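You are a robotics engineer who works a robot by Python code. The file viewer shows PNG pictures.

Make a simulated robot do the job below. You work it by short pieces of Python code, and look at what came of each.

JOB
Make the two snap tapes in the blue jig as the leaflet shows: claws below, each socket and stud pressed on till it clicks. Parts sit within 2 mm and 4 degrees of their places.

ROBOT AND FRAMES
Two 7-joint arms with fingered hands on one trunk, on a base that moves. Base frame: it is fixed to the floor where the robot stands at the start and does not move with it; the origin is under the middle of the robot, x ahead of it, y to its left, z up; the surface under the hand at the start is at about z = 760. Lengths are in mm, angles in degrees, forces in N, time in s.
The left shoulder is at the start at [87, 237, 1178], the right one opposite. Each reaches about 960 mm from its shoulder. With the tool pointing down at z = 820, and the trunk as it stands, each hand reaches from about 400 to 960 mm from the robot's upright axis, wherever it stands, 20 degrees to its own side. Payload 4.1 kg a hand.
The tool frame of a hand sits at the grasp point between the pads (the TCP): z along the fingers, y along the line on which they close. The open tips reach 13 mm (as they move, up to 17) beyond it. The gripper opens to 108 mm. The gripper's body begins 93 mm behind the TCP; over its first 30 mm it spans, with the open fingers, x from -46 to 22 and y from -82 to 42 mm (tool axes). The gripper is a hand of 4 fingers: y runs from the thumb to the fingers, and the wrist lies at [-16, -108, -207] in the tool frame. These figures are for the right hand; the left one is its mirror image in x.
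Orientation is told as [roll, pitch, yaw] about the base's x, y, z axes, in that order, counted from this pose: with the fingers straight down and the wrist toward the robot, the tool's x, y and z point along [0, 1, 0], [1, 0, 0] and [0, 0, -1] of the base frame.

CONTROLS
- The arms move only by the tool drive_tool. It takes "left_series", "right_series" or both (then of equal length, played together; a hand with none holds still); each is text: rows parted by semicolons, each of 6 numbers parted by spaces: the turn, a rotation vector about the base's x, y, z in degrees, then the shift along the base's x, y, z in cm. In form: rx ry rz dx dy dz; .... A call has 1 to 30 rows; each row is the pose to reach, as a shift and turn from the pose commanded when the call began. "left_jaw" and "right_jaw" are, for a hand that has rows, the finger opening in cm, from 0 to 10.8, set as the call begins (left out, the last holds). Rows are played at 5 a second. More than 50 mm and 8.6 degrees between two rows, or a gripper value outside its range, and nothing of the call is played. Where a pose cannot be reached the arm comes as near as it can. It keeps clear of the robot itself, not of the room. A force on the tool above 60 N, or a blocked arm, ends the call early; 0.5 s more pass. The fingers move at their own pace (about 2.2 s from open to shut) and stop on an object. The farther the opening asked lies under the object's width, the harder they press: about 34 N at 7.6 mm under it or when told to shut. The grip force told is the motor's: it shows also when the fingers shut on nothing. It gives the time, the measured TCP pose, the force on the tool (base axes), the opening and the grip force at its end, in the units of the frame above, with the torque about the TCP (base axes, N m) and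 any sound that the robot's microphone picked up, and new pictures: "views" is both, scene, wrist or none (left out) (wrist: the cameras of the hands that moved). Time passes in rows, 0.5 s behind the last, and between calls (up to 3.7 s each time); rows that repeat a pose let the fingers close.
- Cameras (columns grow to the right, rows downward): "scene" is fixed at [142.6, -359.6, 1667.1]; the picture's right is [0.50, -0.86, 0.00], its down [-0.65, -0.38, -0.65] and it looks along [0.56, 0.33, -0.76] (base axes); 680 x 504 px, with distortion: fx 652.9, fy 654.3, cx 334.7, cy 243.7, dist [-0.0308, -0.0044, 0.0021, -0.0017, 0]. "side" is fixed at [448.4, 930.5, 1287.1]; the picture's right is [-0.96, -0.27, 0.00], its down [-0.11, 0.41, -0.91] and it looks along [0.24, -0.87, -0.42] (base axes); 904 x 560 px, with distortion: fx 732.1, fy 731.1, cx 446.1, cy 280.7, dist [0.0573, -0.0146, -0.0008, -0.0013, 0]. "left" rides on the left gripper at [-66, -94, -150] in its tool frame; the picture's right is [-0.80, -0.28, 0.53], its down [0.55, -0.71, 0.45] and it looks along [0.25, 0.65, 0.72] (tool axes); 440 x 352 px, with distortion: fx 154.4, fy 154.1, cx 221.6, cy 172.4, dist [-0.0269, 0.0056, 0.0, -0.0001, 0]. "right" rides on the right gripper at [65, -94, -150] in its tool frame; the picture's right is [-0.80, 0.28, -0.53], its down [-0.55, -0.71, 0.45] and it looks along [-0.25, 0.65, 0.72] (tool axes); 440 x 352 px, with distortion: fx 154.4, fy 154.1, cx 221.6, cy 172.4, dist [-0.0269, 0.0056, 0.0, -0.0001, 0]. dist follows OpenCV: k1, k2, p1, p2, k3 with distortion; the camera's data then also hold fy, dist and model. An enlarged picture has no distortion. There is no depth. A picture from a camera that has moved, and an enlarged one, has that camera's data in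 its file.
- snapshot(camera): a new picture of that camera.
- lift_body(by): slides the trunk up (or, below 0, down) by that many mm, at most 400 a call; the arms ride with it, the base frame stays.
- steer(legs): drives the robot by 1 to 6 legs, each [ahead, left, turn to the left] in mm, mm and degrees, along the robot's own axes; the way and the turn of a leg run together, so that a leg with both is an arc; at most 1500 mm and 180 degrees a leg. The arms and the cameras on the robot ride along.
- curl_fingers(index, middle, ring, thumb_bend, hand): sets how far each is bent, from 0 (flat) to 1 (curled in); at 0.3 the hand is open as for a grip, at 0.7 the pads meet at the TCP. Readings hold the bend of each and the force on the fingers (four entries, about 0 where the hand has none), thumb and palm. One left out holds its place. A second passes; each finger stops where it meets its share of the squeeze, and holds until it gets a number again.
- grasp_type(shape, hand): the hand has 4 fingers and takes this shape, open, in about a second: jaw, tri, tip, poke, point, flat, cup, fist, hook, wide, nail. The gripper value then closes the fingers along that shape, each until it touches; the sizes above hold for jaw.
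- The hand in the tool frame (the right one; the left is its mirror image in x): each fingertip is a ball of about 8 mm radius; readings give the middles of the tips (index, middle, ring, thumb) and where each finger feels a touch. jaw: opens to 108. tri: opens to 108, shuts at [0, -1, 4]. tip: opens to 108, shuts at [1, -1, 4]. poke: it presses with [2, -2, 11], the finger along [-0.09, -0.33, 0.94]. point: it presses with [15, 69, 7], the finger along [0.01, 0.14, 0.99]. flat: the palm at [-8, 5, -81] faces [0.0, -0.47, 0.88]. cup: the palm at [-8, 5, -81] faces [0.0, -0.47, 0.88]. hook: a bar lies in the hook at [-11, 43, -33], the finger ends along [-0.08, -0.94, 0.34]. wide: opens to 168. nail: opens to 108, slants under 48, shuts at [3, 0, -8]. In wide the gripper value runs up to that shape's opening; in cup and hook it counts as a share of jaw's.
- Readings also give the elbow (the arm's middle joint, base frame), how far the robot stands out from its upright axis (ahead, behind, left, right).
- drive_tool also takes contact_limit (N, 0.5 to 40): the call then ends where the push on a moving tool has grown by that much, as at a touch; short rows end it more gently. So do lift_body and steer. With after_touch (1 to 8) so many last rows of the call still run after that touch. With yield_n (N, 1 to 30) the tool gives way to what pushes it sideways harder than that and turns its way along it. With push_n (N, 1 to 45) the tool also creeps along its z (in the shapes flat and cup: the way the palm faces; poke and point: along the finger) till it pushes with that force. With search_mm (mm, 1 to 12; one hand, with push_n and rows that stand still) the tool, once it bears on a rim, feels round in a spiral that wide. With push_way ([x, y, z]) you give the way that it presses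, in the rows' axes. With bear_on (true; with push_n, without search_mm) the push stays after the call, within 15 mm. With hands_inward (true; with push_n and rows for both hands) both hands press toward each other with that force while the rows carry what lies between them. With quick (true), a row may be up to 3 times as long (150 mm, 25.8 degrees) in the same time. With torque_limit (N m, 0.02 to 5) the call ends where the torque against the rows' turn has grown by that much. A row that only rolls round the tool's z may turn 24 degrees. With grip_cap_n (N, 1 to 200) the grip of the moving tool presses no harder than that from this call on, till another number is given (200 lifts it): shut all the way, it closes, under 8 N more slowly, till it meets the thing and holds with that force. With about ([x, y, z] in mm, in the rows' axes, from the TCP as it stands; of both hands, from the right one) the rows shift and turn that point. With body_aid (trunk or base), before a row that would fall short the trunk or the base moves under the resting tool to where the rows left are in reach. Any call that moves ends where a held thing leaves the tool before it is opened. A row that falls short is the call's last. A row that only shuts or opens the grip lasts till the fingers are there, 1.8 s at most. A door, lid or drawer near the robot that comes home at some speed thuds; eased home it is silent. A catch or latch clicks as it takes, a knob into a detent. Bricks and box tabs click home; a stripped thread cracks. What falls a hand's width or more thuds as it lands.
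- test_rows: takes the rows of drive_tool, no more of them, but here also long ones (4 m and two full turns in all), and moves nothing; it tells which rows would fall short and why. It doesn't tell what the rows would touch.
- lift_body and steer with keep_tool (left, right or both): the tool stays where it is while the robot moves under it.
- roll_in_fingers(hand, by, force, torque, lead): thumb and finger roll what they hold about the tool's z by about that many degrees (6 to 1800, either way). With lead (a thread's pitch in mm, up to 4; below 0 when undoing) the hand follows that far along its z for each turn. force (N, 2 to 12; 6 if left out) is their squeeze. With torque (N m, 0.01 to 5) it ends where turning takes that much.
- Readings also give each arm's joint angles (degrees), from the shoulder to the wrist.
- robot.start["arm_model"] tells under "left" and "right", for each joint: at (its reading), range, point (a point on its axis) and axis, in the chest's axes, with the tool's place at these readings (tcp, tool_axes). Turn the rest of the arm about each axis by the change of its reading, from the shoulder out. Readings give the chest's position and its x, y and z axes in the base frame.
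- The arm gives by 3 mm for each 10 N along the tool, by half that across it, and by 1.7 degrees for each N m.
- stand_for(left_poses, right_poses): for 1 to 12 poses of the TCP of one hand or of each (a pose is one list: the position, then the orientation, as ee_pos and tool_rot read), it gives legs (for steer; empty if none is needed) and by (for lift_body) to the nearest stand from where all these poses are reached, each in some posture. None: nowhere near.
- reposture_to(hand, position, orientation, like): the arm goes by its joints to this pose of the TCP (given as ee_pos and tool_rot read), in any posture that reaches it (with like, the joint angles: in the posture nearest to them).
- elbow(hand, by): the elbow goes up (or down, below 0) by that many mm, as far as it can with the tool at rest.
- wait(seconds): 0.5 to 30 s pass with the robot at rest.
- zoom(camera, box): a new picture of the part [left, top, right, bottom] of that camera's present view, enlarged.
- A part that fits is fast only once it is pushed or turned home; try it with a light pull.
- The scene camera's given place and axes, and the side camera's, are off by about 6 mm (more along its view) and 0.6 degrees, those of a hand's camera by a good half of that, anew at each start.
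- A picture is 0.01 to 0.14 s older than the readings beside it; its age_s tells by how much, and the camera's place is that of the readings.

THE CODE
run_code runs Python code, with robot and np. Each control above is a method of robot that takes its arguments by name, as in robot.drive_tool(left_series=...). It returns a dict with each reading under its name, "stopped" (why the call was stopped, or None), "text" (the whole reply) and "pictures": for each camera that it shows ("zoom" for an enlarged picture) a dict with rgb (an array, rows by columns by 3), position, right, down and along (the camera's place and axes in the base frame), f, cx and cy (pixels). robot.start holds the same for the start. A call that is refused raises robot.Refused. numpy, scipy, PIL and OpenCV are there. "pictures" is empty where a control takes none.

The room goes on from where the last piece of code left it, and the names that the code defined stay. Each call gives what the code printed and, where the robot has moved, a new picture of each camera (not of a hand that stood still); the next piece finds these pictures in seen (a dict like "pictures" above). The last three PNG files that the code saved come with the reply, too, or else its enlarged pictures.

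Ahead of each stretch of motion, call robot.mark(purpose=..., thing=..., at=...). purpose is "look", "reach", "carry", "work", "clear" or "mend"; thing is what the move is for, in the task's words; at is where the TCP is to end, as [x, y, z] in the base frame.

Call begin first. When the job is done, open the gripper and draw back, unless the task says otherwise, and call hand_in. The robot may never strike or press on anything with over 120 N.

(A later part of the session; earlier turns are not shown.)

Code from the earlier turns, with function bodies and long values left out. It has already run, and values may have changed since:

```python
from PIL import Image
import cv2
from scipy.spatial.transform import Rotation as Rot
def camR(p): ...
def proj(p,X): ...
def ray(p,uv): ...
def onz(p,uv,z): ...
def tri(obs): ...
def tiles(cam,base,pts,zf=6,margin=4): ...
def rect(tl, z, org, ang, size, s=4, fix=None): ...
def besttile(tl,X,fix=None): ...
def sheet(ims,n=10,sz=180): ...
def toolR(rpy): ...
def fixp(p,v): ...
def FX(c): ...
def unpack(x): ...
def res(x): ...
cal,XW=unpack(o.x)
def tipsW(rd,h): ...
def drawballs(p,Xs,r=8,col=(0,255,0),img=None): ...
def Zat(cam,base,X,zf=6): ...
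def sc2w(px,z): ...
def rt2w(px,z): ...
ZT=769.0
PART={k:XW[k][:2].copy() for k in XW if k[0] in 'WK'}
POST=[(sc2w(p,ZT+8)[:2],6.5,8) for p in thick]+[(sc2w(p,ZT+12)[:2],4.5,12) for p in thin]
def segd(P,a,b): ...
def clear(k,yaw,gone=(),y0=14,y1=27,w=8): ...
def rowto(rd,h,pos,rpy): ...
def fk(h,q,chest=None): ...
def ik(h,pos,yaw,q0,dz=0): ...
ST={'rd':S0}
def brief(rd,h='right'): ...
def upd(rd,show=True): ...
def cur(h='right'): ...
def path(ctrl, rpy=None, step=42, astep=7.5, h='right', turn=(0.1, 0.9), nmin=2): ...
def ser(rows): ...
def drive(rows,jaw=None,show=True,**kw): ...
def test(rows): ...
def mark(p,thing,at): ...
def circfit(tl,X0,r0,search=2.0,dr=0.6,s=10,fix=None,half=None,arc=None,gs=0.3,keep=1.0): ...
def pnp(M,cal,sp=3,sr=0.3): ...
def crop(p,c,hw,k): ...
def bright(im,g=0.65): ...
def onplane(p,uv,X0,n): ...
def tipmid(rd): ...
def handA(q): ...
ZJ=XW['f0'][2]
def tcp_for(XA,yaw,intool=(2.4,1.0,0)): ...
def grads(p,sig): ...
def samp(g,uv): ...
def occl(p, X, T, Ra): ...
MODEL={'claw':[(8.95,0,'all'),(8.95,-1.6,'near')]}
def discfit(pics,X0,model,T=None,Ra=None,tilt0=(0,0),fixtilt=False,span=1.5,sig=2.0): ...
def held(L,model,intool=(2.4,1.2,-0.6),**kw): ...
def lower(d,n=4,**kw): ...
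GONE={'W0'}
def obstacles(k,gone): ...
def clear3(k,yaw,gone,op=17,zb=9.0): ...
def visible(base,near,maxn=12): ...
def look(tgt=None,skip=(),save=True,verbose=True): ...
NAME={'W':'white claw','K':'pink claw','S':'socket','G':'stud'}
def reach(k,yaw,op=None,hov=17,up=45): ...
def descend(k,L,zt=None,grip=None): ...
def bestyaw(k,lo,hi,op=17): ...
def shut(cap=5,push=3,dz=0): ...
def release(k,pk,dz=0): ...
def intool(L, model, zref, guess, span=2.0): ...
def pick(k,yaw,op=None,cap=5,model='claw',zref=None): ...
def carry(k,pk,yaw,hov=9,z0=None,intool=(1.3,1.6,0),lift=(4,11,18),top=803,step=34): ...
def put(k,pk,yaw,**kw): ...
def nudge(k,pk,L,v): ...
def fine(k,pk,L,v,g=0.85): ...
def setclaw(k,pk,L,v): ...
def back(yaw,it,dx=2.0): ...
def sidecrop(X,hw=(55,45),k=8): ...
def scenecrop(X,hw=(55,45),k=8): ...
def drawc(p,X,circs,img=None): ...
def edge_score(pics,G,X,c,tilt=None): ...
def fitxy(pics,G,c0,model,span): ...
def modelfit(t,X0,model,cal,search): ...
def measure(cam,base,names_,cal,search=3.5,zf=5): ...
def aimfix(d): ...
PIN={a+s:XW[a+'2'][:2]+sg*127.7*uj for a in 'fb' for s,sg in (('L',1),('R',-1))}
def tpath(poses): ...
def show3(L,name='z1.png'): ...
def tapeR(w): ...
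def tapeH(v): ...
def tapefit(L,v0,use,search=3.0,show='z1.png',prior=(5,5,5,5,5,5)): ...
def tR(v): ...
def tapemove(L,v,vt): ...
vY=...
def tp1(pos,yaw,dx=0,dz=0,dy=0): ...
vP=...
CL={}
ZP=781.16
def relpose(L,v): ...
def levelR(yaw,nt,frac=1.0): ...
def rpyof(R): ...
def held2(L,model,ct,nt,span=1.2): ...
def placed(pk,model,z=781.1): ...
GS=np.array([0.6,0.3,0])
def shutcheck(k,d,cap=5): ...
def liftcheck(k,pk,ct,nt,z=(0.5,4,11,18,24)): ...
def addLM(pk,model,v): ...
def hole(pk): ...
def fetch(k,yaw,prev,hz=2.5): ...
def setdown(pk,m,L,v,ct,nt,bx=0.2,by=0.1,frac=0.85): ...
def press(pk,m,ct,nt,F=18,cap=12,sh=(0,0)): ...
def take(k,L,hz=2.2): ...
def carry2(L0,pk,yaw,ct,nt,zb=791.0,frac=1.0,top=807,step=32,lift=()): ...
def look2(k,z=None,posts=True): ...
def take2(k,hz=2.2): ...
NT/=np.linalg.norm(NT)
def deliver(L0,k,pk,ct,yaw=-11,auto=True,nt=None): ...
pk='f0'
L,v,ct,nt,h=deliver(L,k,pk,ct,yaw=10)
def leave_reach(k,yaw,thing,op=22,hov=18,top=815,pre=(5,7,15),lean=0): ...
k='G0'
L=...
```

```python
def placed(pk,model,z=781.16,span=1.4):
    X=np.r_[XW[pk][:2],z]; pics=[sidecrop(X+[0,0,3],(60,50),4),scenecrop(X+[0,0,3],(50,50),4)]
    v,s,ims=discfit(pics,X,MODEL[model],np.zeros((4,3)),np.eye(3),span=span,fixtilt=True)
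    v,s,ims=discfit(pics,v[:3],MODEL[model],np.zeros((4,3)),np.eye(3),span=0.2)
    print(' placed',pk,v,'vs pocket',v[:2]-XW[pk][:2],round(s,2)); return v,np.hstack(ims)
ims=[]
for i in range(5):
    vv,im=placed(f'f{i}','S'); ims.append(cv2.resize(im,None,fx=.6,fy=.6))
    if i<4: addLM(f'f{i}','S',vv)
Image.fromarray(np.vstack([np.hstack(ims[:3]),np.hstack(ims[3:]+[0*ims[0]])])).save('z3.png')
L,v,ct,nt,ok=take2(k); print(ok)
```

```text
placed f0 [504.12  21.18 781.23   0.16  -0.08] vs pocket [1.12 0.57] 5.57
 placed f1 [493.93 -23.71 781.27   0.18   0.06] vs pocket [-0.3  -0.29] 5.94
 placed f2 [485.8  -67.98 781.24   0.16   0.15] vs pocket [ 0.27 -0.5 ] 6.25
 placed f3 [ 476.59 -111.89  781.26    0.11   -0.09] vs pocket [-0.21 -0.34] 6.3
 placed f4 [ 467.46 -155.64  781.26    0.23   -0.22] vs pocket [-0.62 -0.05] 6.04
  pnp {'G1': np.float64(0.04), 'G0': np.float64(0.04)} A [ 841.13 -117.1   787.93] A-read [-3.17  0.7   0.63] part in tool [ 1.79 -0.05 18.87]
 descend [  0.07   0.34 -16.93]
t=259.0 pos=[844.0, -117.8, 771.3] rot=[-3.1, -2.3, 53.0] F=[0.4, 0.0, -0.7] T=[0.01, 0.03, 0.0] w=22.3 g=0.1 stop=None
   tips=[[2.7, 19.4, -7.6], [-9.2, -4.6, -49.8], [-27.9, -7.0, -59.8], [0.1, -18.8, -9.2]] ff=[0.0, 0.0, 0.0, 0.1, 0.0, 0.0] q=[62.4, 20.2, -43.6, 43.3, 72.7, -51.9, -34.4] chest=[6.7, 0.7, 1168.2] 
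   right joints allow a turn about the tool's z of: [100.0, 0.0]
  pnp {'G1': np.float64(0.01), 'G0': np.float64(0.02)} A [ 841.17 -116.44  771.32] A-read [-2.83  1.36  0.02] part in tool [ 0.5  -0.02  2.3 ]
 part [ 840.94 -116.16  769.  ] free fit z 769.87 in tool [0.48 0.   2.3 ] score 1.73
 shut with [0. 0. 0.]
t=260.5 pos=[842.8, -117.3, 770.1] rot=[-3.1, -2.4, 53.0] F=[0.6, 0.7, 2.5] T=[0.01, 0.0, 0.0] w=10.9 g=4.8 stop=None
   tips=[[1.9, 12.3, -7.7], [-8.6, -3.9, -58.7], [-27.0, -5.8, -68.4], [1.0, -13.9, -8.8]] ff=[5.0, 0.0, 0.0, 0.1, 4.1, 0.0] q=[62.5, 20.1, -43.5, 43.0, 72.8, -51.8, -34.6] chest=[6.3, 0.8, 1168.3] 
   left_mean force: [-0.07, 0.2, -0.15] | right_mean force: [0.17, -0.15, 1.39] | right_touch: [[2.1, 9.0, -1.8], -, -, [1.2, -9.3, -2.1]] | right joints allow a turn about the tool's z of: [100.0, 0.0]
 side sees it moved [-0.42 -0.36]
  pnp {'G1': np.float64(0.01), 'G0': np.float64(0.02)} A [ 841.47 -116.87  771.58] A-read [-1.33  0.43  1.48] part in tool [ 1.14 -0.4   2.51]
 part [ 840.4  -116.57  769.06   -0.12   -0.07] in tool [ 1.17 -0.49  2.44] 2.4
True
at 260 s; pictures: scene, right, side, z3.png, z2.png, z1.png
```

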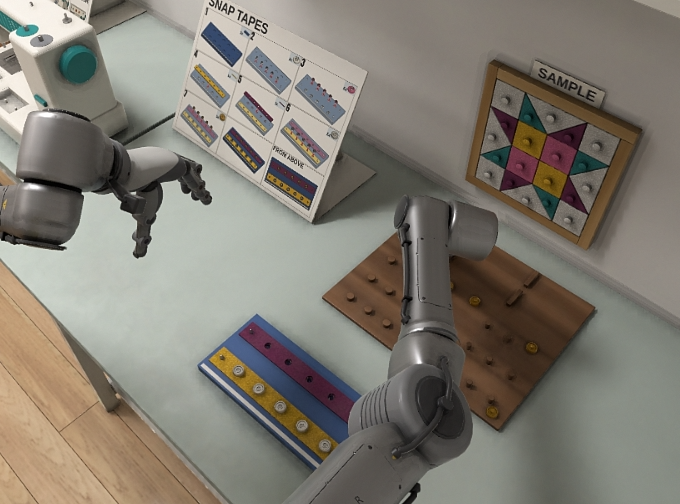

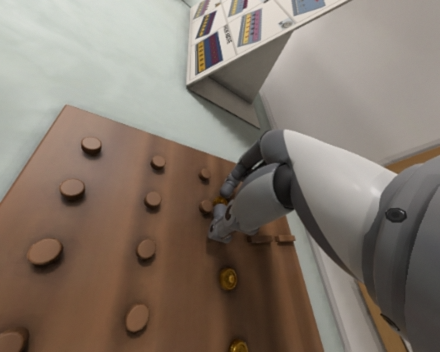

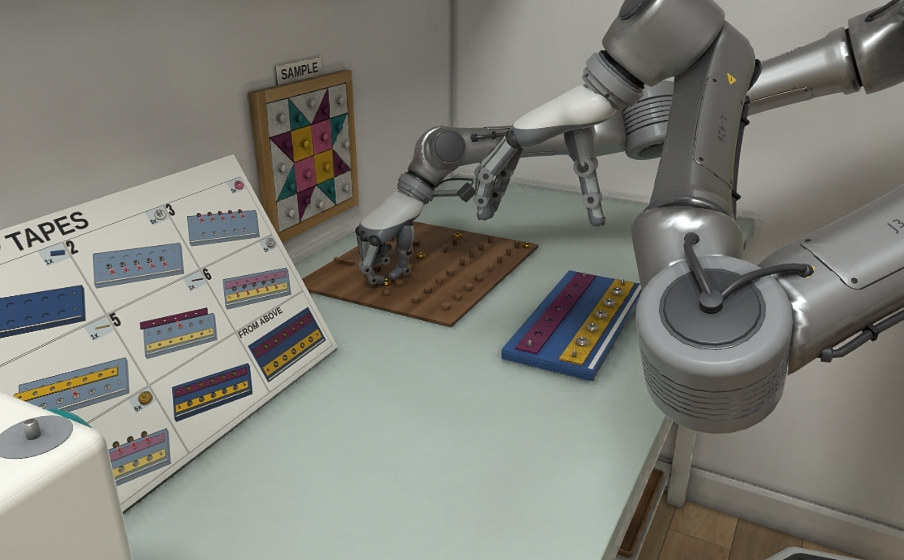

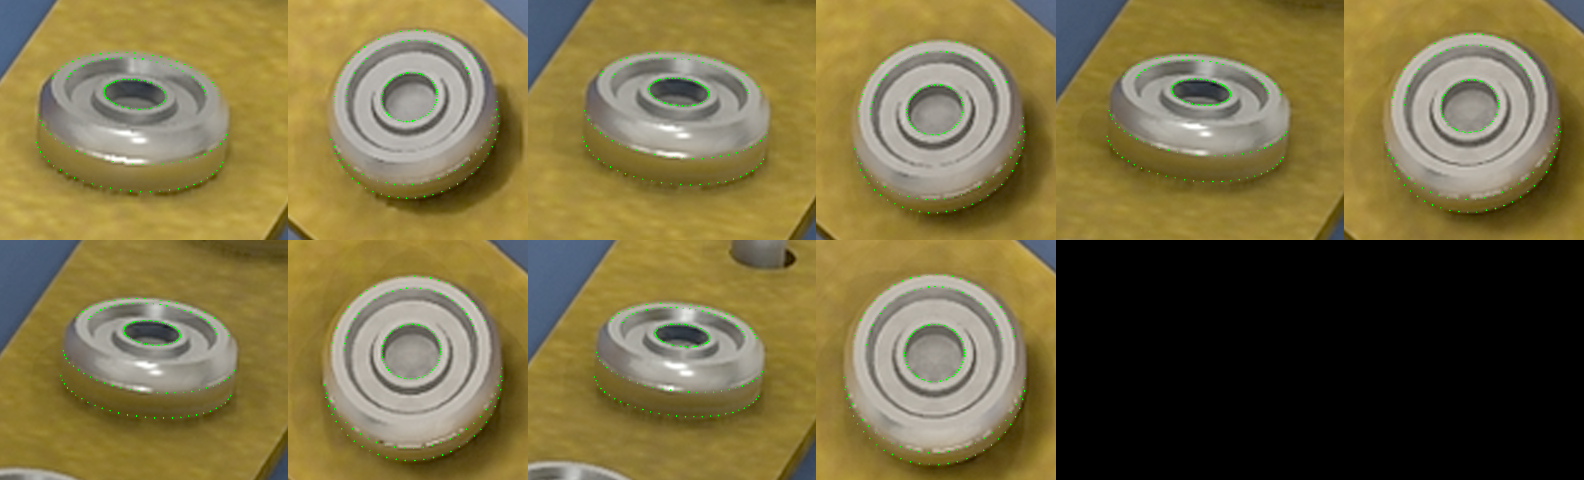

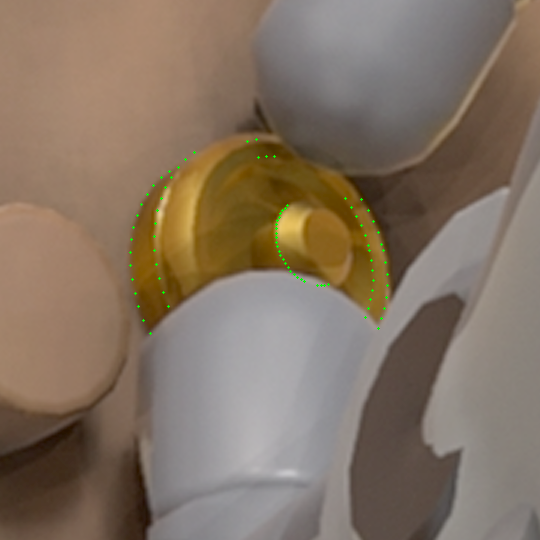

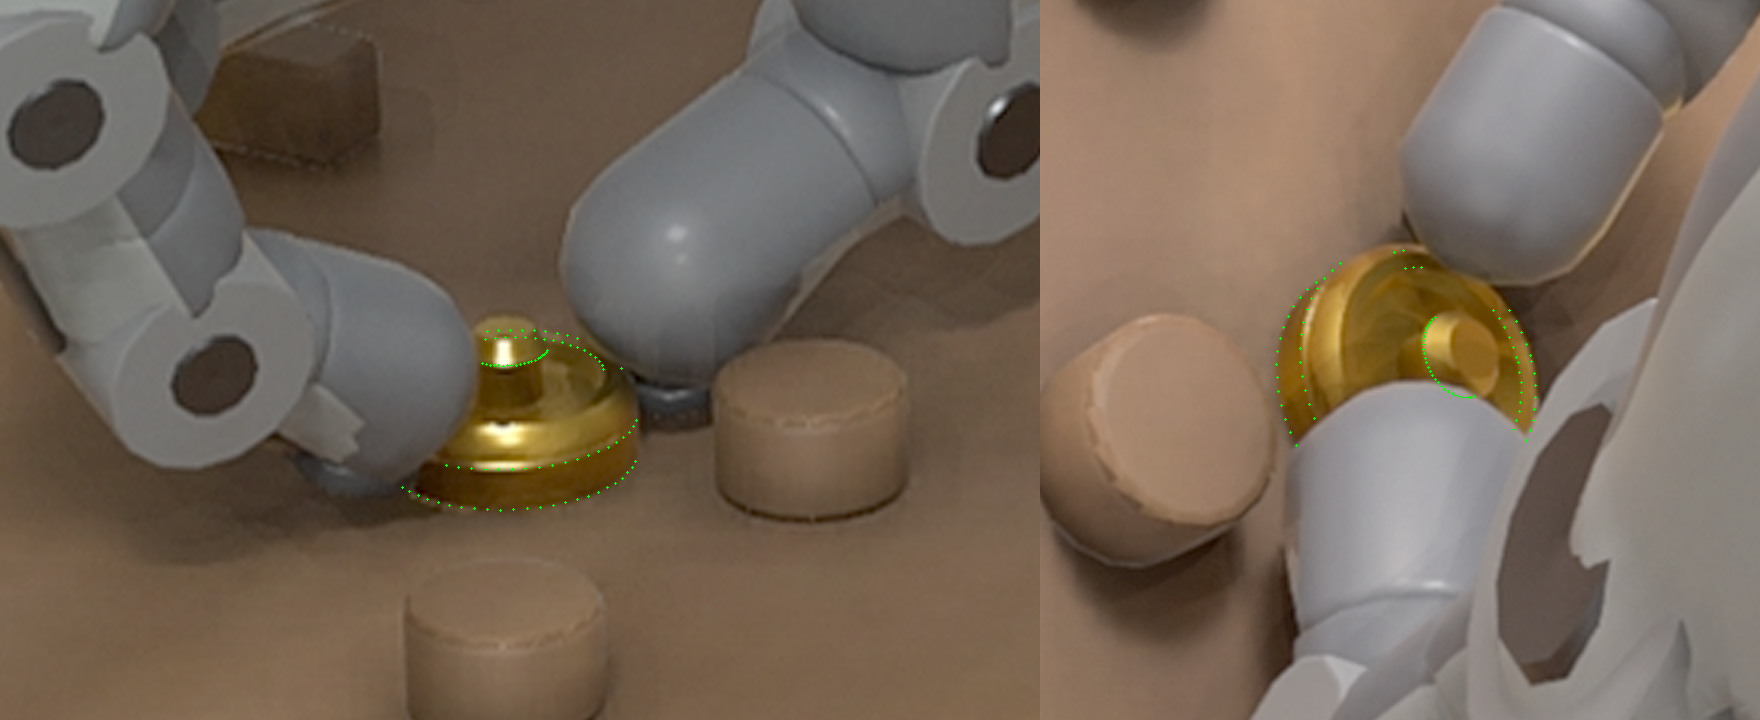

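```python
vP2=tapefit(None,vP,{'side':[0,1,2,3,4,5,6],'scene':[0,1,2,3,4]},search=1.5,show='z2.png'); print(vP2-vP)
vY2=tapefit(None,vY,{'side':[0,6],'scene':[0]},search=1.5,show=None,prior=(1,1,.1,.1,.1,1)); print(vY2-vY)
ims=[];ims2=[];CR={}
for i in range(5):
    X=XW[f'p{i+1}']; s=sidecrop(X,(33,33),5); c=scenecrop(X,(24,24),330/48); CR[i]=(s,c)
    a=bright(s['rgb']).copy(); b=bright(c['rgb']).copy(); ims.append(a); ims2.append(b[:330,:330])
Image.fromarray(np.vstack([np.hstack(ims),np.hstack(ims2)])).save('z1.png')
a=sidecrop(np.r_[PIN['fL'],783],(110,80),4); b=scenecrop(np.r_[PIN['fL'],783],(80,80),4)
Image.fromarray(np.hstack([drawc(a,np.r_[PIN['fL'],ZJ],[(3,3),(3,9),(0.8,12)]),drawc(b,np.r_[PIN['fL'],ZJ],[(3,3),(3,9),(0.8,12)])])).save('z3.png')
```

```text
tape [548.42 -80.08 781.11   0.01  -0.   -11.24] {'si0': np.float64(0.07), 'si1': np.float64(0.02), 'si2': np.float64(0.06), 'si3': np.float64(0.02), 'si4': np.float64(0.02), 'si5': np.float64(0.06), 'si6': np.float64(0.07), 'sc0': np.float64(0.02), 'sc1': np.float64(0.05), 'sc2': np.float64(0.03), 'sc3': np.float64(0.08), 'sc4': np.float64(0.06)}
[-0.02  0.01 -0.04  0.   -0.    0.01]
 tape [485.52 -67.57 781.16   0.    -0.   -11.45] {'si0': np.float64(0.05), 'si6': np.float64(0.01), 'sc0': np.float64(0.05)}
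[-0.01  0.28 -0.01  0.01  0.   -0.22]
at 260 s; pictures: z2.png, z1.png, z3.png
```

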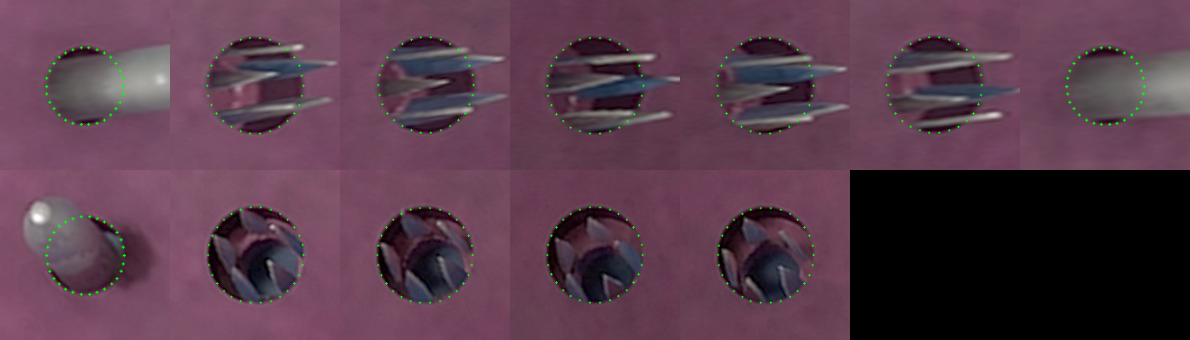

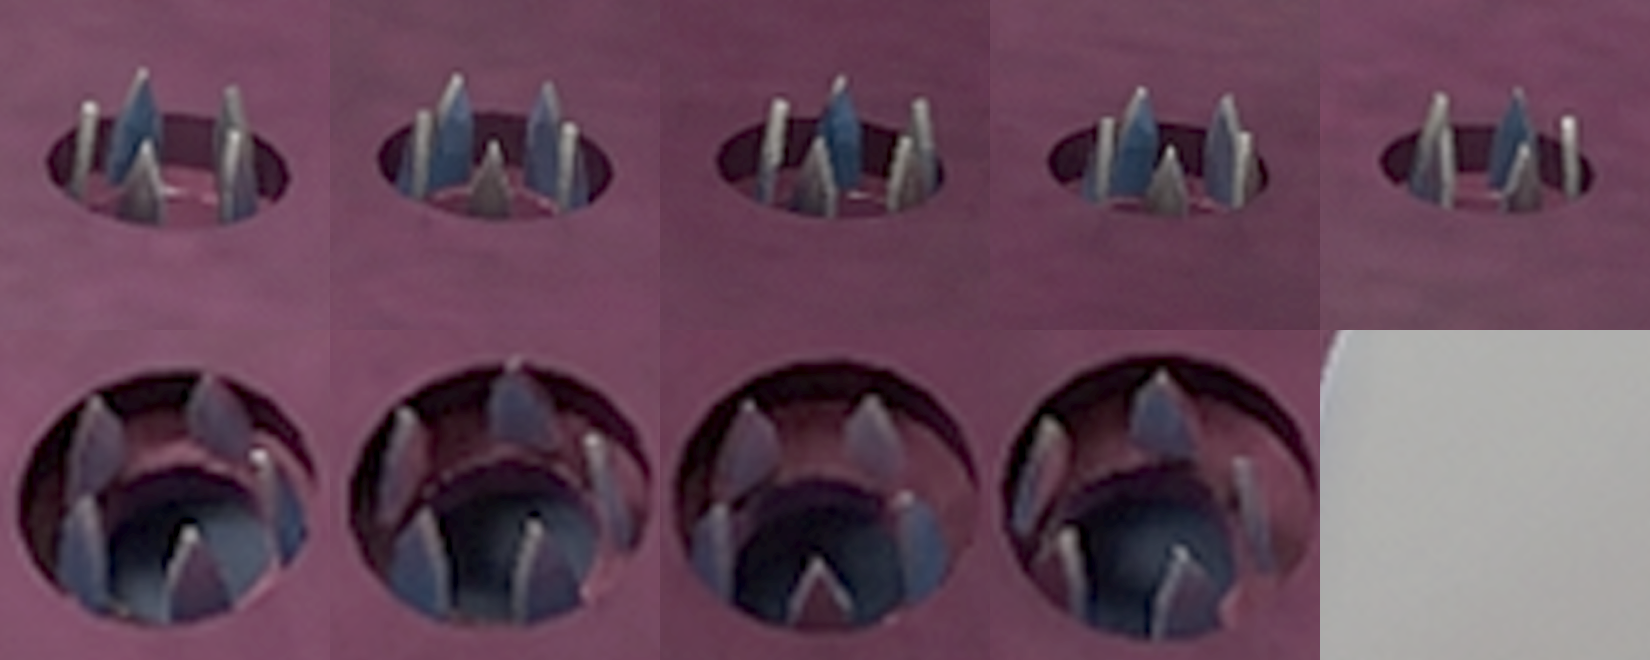

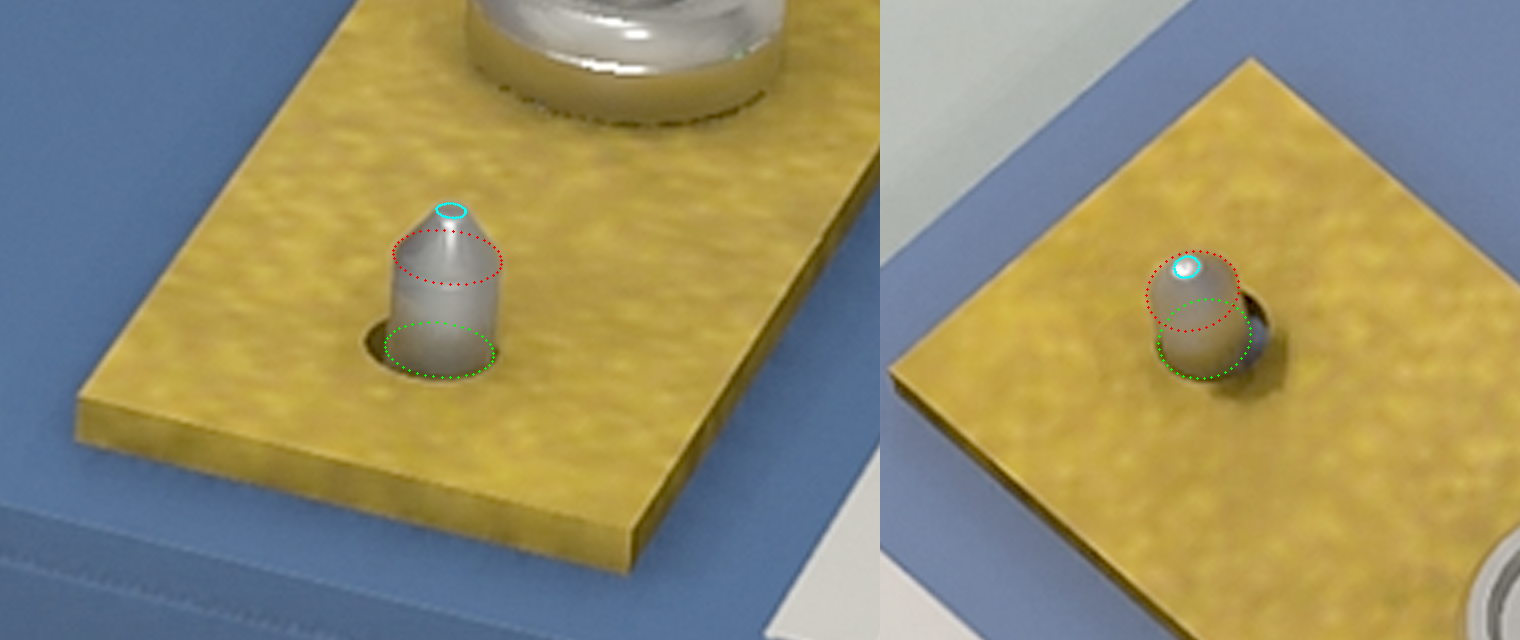

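```python
Sb=[[(90,102),(143,69),(233,87),(236,130),(149,140)],[(425,110),(458,74),(549,83),(570,123),(494,142)],[(780,100),(841,76),(921,99),(906,137),(821,137)],[(1108,118),(1142,88),(1229,95),(1246,132),(1171,146)],[(1441,93),(1519,89),(1569,117),(1526,143),(1446,127)]]
Cb=[[(97,397),(210,372),(260,452),(191,528),(85,495)],[(405,409),(515,360),(594,436),(535,522),(425,508)],[(750,400),(875,395),(905,493),(821,560),(720,502)],[(1052,420),(1162,371),(1243,458),(1180,547),(1070,528)]]
for i in range(5):
    us=np.mean(Sb[i],0)-[330*i,0]
    if i<4: C,e=tri([(CR[i][0],us),(CR[i][1],np.mean(Cb[i],0)-[330*i,330])])
    else: C,e=onz(CR[i][0],us,zt_)[0],[0]
    zt_=C[2]; print(i,C,np.round(e,2),'vs pocket',C[:2]-XW[f'b{i}'][:2],'vs assumed',C[:2]-CL[f'b{i}'][:2]-[0,0.27])
    CL[f'b{i}'][:2]=(CL[f'b{i}'][:2]+C[:2]-[0,0.27])/2
vv,im=placed('f4','S') if False else (None,None)
XW['Df4'][:2]=[467.46,-155.64]
pk='b0'; L,v,ct,nt,h=deliver(L,k,pk,ct,yaw=5,auto=False)
```

```text
0 [566.1    7.74 784.47] [0.09 0.09] vs pocket [ 0.45 -0.43] vs assumed [ 0.15 -0.13]
1 [557.22 -35.94 784.56] [0.05 0.05] vs pocket [ 0.27 -0.06] vs assumed [ 0.27 -0.06]
2 [547.53 -80.17 784.53] [0.09 0.09] vs pocket [-0.64 -0.26] vs assumed [-0.14 -0.06]
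3 [ 538.85 -123.86  784.48] [0.12 0.12] vs pocket [-0.57  0.13] vs assumed [-0.07  0.03]
4 [ 530.5  -168.01  784.48] [0] vs pocket [-0.17  0.03] vs assumed [0.13 0.13]
test: every row is in reach
t=265.1 pos=[566.9, 6.2, 794.5] rot=[4.0, -2.6, 4.9] F=[0.0, 0.6, 0.0] T=[0.02, 0.0, 0.0] w=9.7 g=5.2 stop=None
   tips=[[3.3, 14.0, -7.2], [-10.0, -3.8, -60.9], [-26.9, -6.0, -69.3], [1.2, -13.5, -9.0]] ff=[4.6, 0.0, 0.1, 0.0, 6.5, 0.0] q=[30.8, 16.0, -53.1, 113.0, 2.2, -91.7, 61.7] chest=[4.4, 0.6, 1169.3] 
   right_touch: [[-1.5, 9.3, 0.0], -, -, [0.5, -7.8, -2.2]] | right joints allow a turn about the tool's z of: [50.0, -200.0]
 pnp n=6 bad=[] maxerr=0.08 [-0.62  0.73  1.81  0.04 -0.11  0.04] A-read [-1.12  0.5   0.43] TCP A [565.78   6.7  794.93] rot [ 4.1  -2.61  4.75]
 target in tool [ 0.05 -0.17 10.57]
part [565.97   7.48 791.15  -1.04   1.51] score 2.85 in tool [0.49 0.08 3.83]
 hover err [-0.06 -0.05  6.75]
at 265 s; pictures: scene, right, side, z1.png
```

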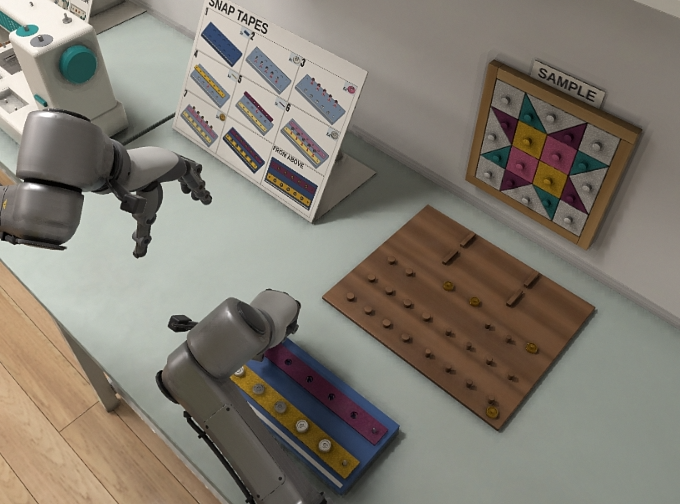

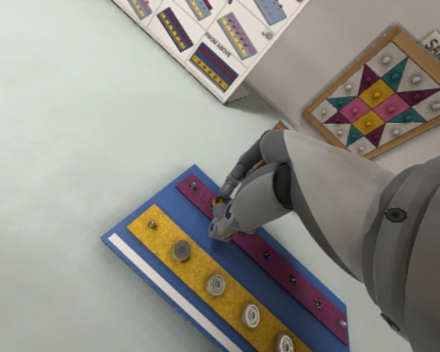

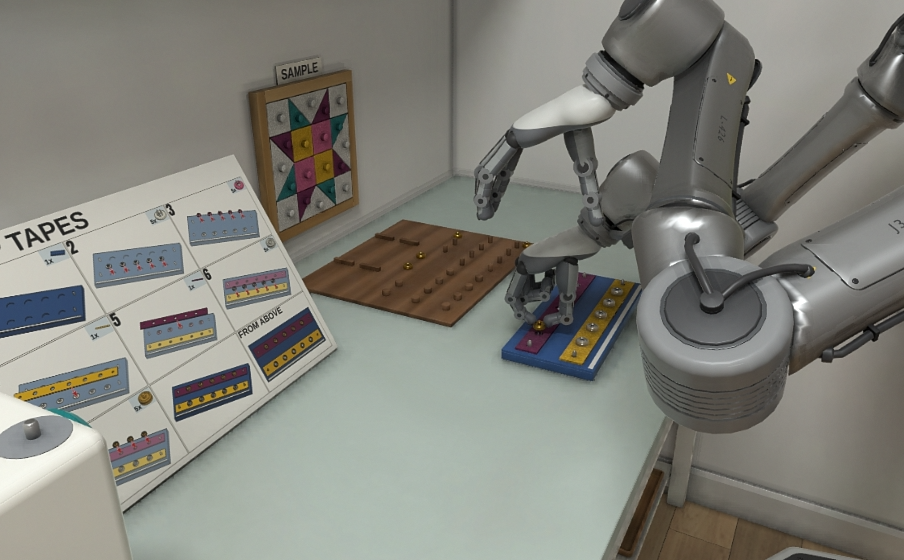

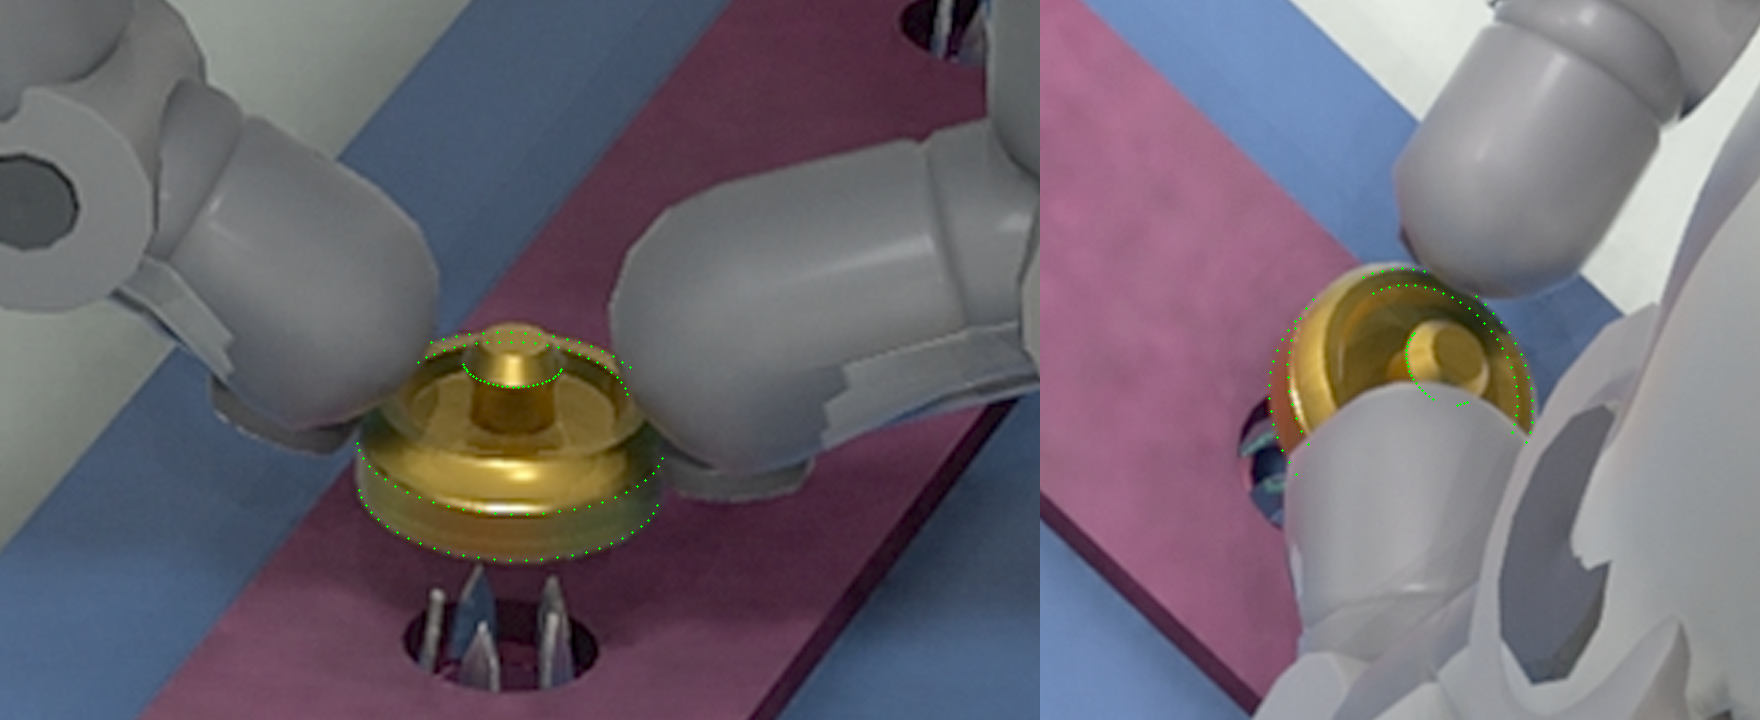

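```python
def finish(pk,m,L,v,ct,nt):
    L,v,ct,nt,ok=setdown(pk,m,L,v,ct,nt,bx=0.1,by=0.15,frac=0.7); e=v[:3]-np.r_[CL[pk][:2]+[0,0.2],ZP]
    if not(np.linalg.norm(e[:2])<1.15 and e[2]<1.4 and np.hypot(*v[3:5])<5): return L,v,ct,nt,None
    return press(pk,m,ct,nt,sh=-e[:2]*0.7 if np.linalg.norm(e[:2])>0.5 else (0,0))
L,v,ct,nt,h=finish(pk,'G',L,v,ct,nt); print(ST['rd']['right_elbow'])
```

```text
lower [  0.16   0.2  -10.29] [0. 0. 0.]
t=266.6 pos=[569.2, 5.7, 784.5] rot=[4.0, -2.6, 4.9] F=[0.2, 0.4, 1.4] T=[-0.01, -0.01, -0.05] w=10.3 g=5.4 stop=None
   tips=[[2.9, 12.7, -7.9], [-10.0, -3.8, -60.9], [-26.9, -6.0, -69.3], [1.2, -13.5, -9.0]] ff=[5.0, 0.0, 0.1, 0.0, 7.1, 0.1] q=[30.2, 16.1, -53.5, 111.9, 1.7, -90.2, 61.8] chest=[4.1, 0.6, 1169.3] 
   right_touch: [[0.4, 9.2, -1.4], -, -, [0.1, -7.7, -2.0]] | right joints allow a turn about the tool's z of: [50.0, -200.0]
 pnp n=6 bad=[] maxerr=0.06 [-2.34  1.09  0.89  0.02 -0.06  0.09] A-read [-2.58  0.52  1.09] TCP A [566.62   6.22 785.59] rot [ 4.05 -2.6   4.72]
 target in tool [ 1.27 -0.53  1.26]
part [566.73   7.04 782.21  -0.88   1.89] score 2.6 in tool [0.57 0.03 3.44]
 err [ 0.7  -0.49  1.05]
t=268.1 pos=[568.9, 5.7, 783.0] rot=[4.3, -3.1, 4.9] F=[0.5, -0.7, 16.8] T=[0.06, -0.02, 0.01] w=15.5 g=5.0 stop=None
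   tips=[[2.7, 12.4, -9.4], [-8.5, -4.5, -56.5], [-26.8, -6.0, -64.4], [1.1, -13.5, -10.2]] ff=[14.0, 0.0, 0.1, 0.0, 19.9, 0.0] q=[29.9, 16.0, -53.6, 111.4, 1.2, -89.2, 61.9] chest=[3.2, 1.4, 1167.7] 
   left_mean force: [-0.23, -0.13, -0.09] | right_mean force: [0.09, -1.03, 15.41] | right_touch: [[0.8, 9.1, -2.7], -, -, [-0.4, -8.8, -3.0]] | right joints allow a turn about the tool's z of: [50.0, -200.0] | heard: snap
 HEARD snap
 pnp n=6 bad=[] maxerr=0.35 [-0.94  0.68 -0.38  0.08 -0.03  0.  ] A-read [-1.93  1.62 -0.03] TCP A [566.97   7.32 782.97] rot [ 4.25 -3.11  4.77]
 target in tool [ 0.4  -0.84 -1.45]
part [566.57   8.04 781.16  -0.47   0.03] score 2.77 in tool [ 0.62 -0.43  1.84]
 err [0.55 0.51 0.  ]
[289.5, -300.7, 852.0]
at 268 s; pictures: scene, right, side, z1.png
```

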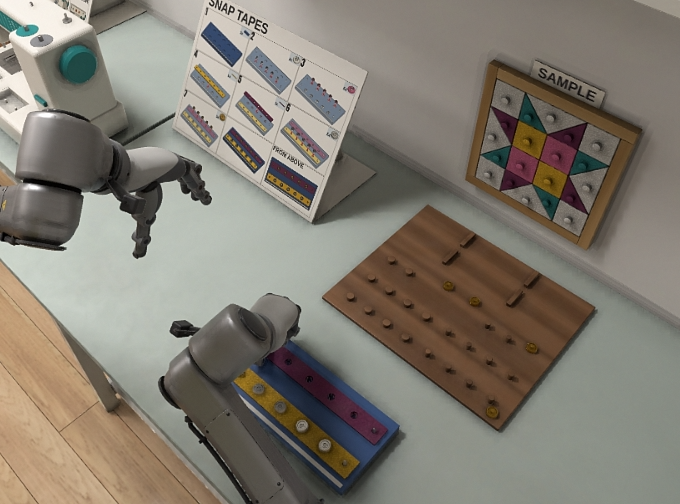

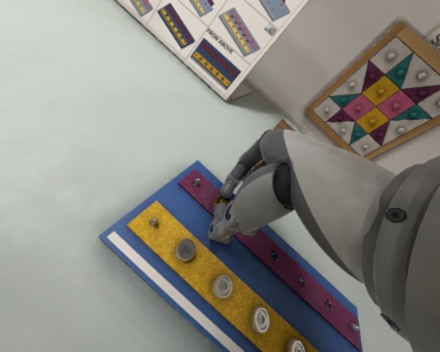

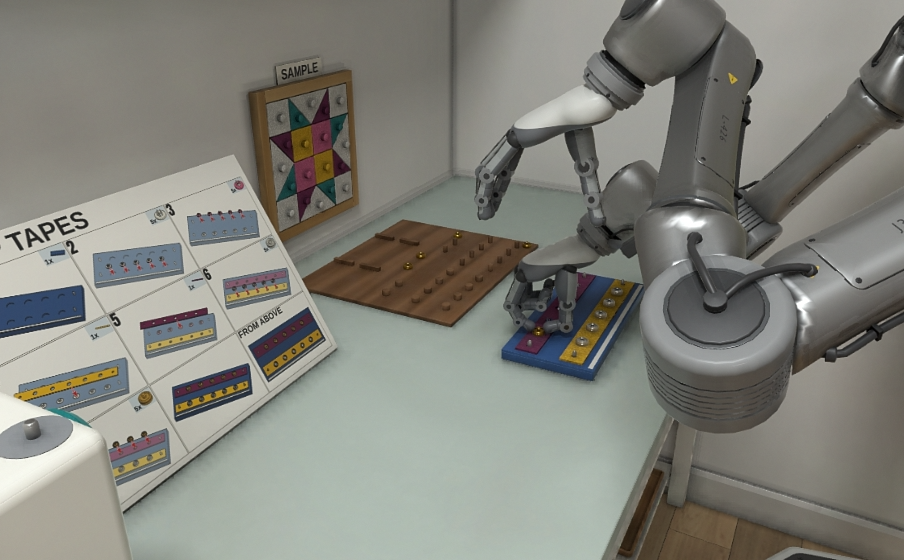

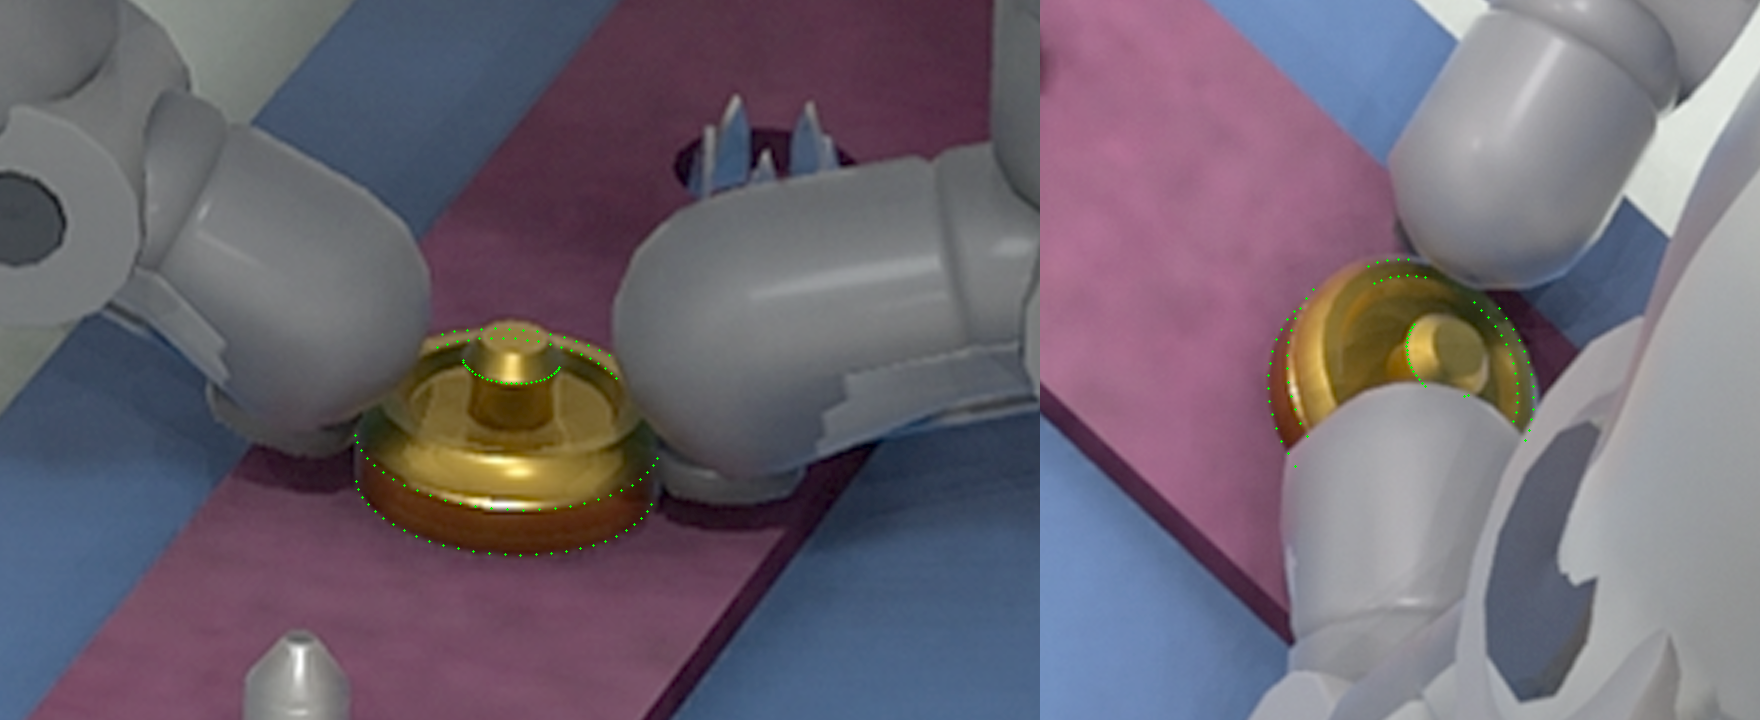

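```python
k='G4'; L=leave_reach(k,-32,NAME['G'],pre=(5,7.5,18))
if L is not None:
    print(list(L['M'])); vv,im=placed('b0','G'); Image.fromarray(im).save('z3.png'); addLM('b0','G',vv)
    if L['n']>=2: L,v,ct,nt,ok=take2(k); print(ok)
```

```text
test: every row is in reach
t=272.8 pos=[645.2, -343.3, 786.4] rot=[-0.2, 0.2, -32.0] F=[0.0, 0.3, -0.2] T=[-0.01, 0.0, -0.04] w=22.6 g=0.1 stop=None
   tips=[[1.1, 19.3, -7.4], [-9.0, -3.6, -51.0], [-27.4, -7.0, -60.0], [0.1, -20.6, -7.9]] ff=[0.0, 0.0, 0.0, 0.0, 0.1, 0.0] q=[23.3, 35.5, -26.6, 105.1, 9.2, -92.0, 65.1] chest=[5.1, -0.1, 1168.0] 
   right joints allow a turn about the tool's z of: [150.0, -240.0]
 pnp n=3 bad=[] maxerr=0.03 [-0.89  2.75  0.21 -0.03 -0.21  0.18] A-read [-3.41 -0.58 -0.02] TCP A [ 641.79 -343.88  786.38] rot [ -0.15   0.36 -32.22]
 target in tool [ 1.66 -0.43 17.38]
['G3', 'G2', 'G1']
 placed b0 [564.66   7.58 781.23   0.04  -0.16] vs pocket [-0.99 -0.58] 4.53
  pnp {'G3': np.float64(0.06), 'G2': np.float64(0.01), 'G1': np.float64(0.02), 'G4': np.float64(0.03)} A [ 641.87 -343.9   786.36] A-read [-3.33 -0.6  -0.04] part in tool [ 1.64 -0.51 17.36]
 descend [ -0.25   1.33 -15.36]
t=274.3 pos=[643.6, -343.7, 771.8] rot=[-0.2, 0.3, -32.0] F=[0.4, -0.2, 0.3] T=[-0.01, -0.06, -0.04] w=22.6 g=0.0 stop=None
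   tips=[[1.1, 19.3, -7.4], [-9.0, -3.6, -51.0], [-27.4, -7.0, -60.0], [0.1, -20.6, -7.9]] ff=[0.0, 0.1, 0.0, 0.1, 0.0, 0.0] q=[22.5, 34.8, -27.2, 103.7, 8.2, -90.2, 65.4] chest=[5.1, -0.1, 1168.0] 
   right joints allow a turn about the tool's z of: [150.0, -240.0]
  pnp {'G3': np.float64(0.07), 'G2': np.float64(0.03), 'G1': np.float64(0.02), 'G4': np.float64(0.03)} A [ 642.05 -341.99  771.86] A-read [-1.55  1.71  0.06] part in tool [-0.11  0.26  2.86]
 part [ 642.21 -342.26  769.  ] free fit z 768.64 in tool [-0.13  0.3   2.86] score 1.52
 shut with [-0.39 -0.62 -0.79]
t=275.5 pos=[644.6, -343.9, 770.9] rot=[-0.2, 0.2, -32.0] F=[-0.1, -0.3, 3.1] T=[-0.01, -0.02, -0.03] w=10.5 g=4.5 stop=None
   tips=[[2.7, 12.4, -7.8], [-8.7, -3.1, -56.1], [-26.5, -6.4, -62.7], [0.4, -13.6, -9.4]] ff=[5.5, 0.1, 0.1, 0.0, 4.7, 0.0] q=[22.4, 34.9, -27.1, 103.8, 8.2, -90.1, 65.4] chest=[4.7, 0.1, 1168.1] 
   left_mean force: [0.32, 0.3, 0.11] | right_mean force: [-0.07, 0.05, 1.29] | right_touch: [[1.3, 9.9, -1.8], -, -, [-0.3, -8.0, -1.3]] | right joints allow a turn about the tool's z of: [150.0, -240.0]
 side sees it moved [0.21 0.  ]
  pnp {'G3': np.float64(0.04), 'G2': np.float64(0.03), 'G1': np.float64(0.03), 'G4': np.float64(0.04)} A [ 641.07 -342.44  771.41] A-read [-3.53  1.46  0.51] part in tool [0.9  1.02 2.4 ]
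 part [ 642.34 -342.34  769.05   -0.77    0.14] in tool [0.77 1.03 2.35] 1.88
True
at 276 s; pictures: scene, right, side, z3.png, z2.png, z1.png
```

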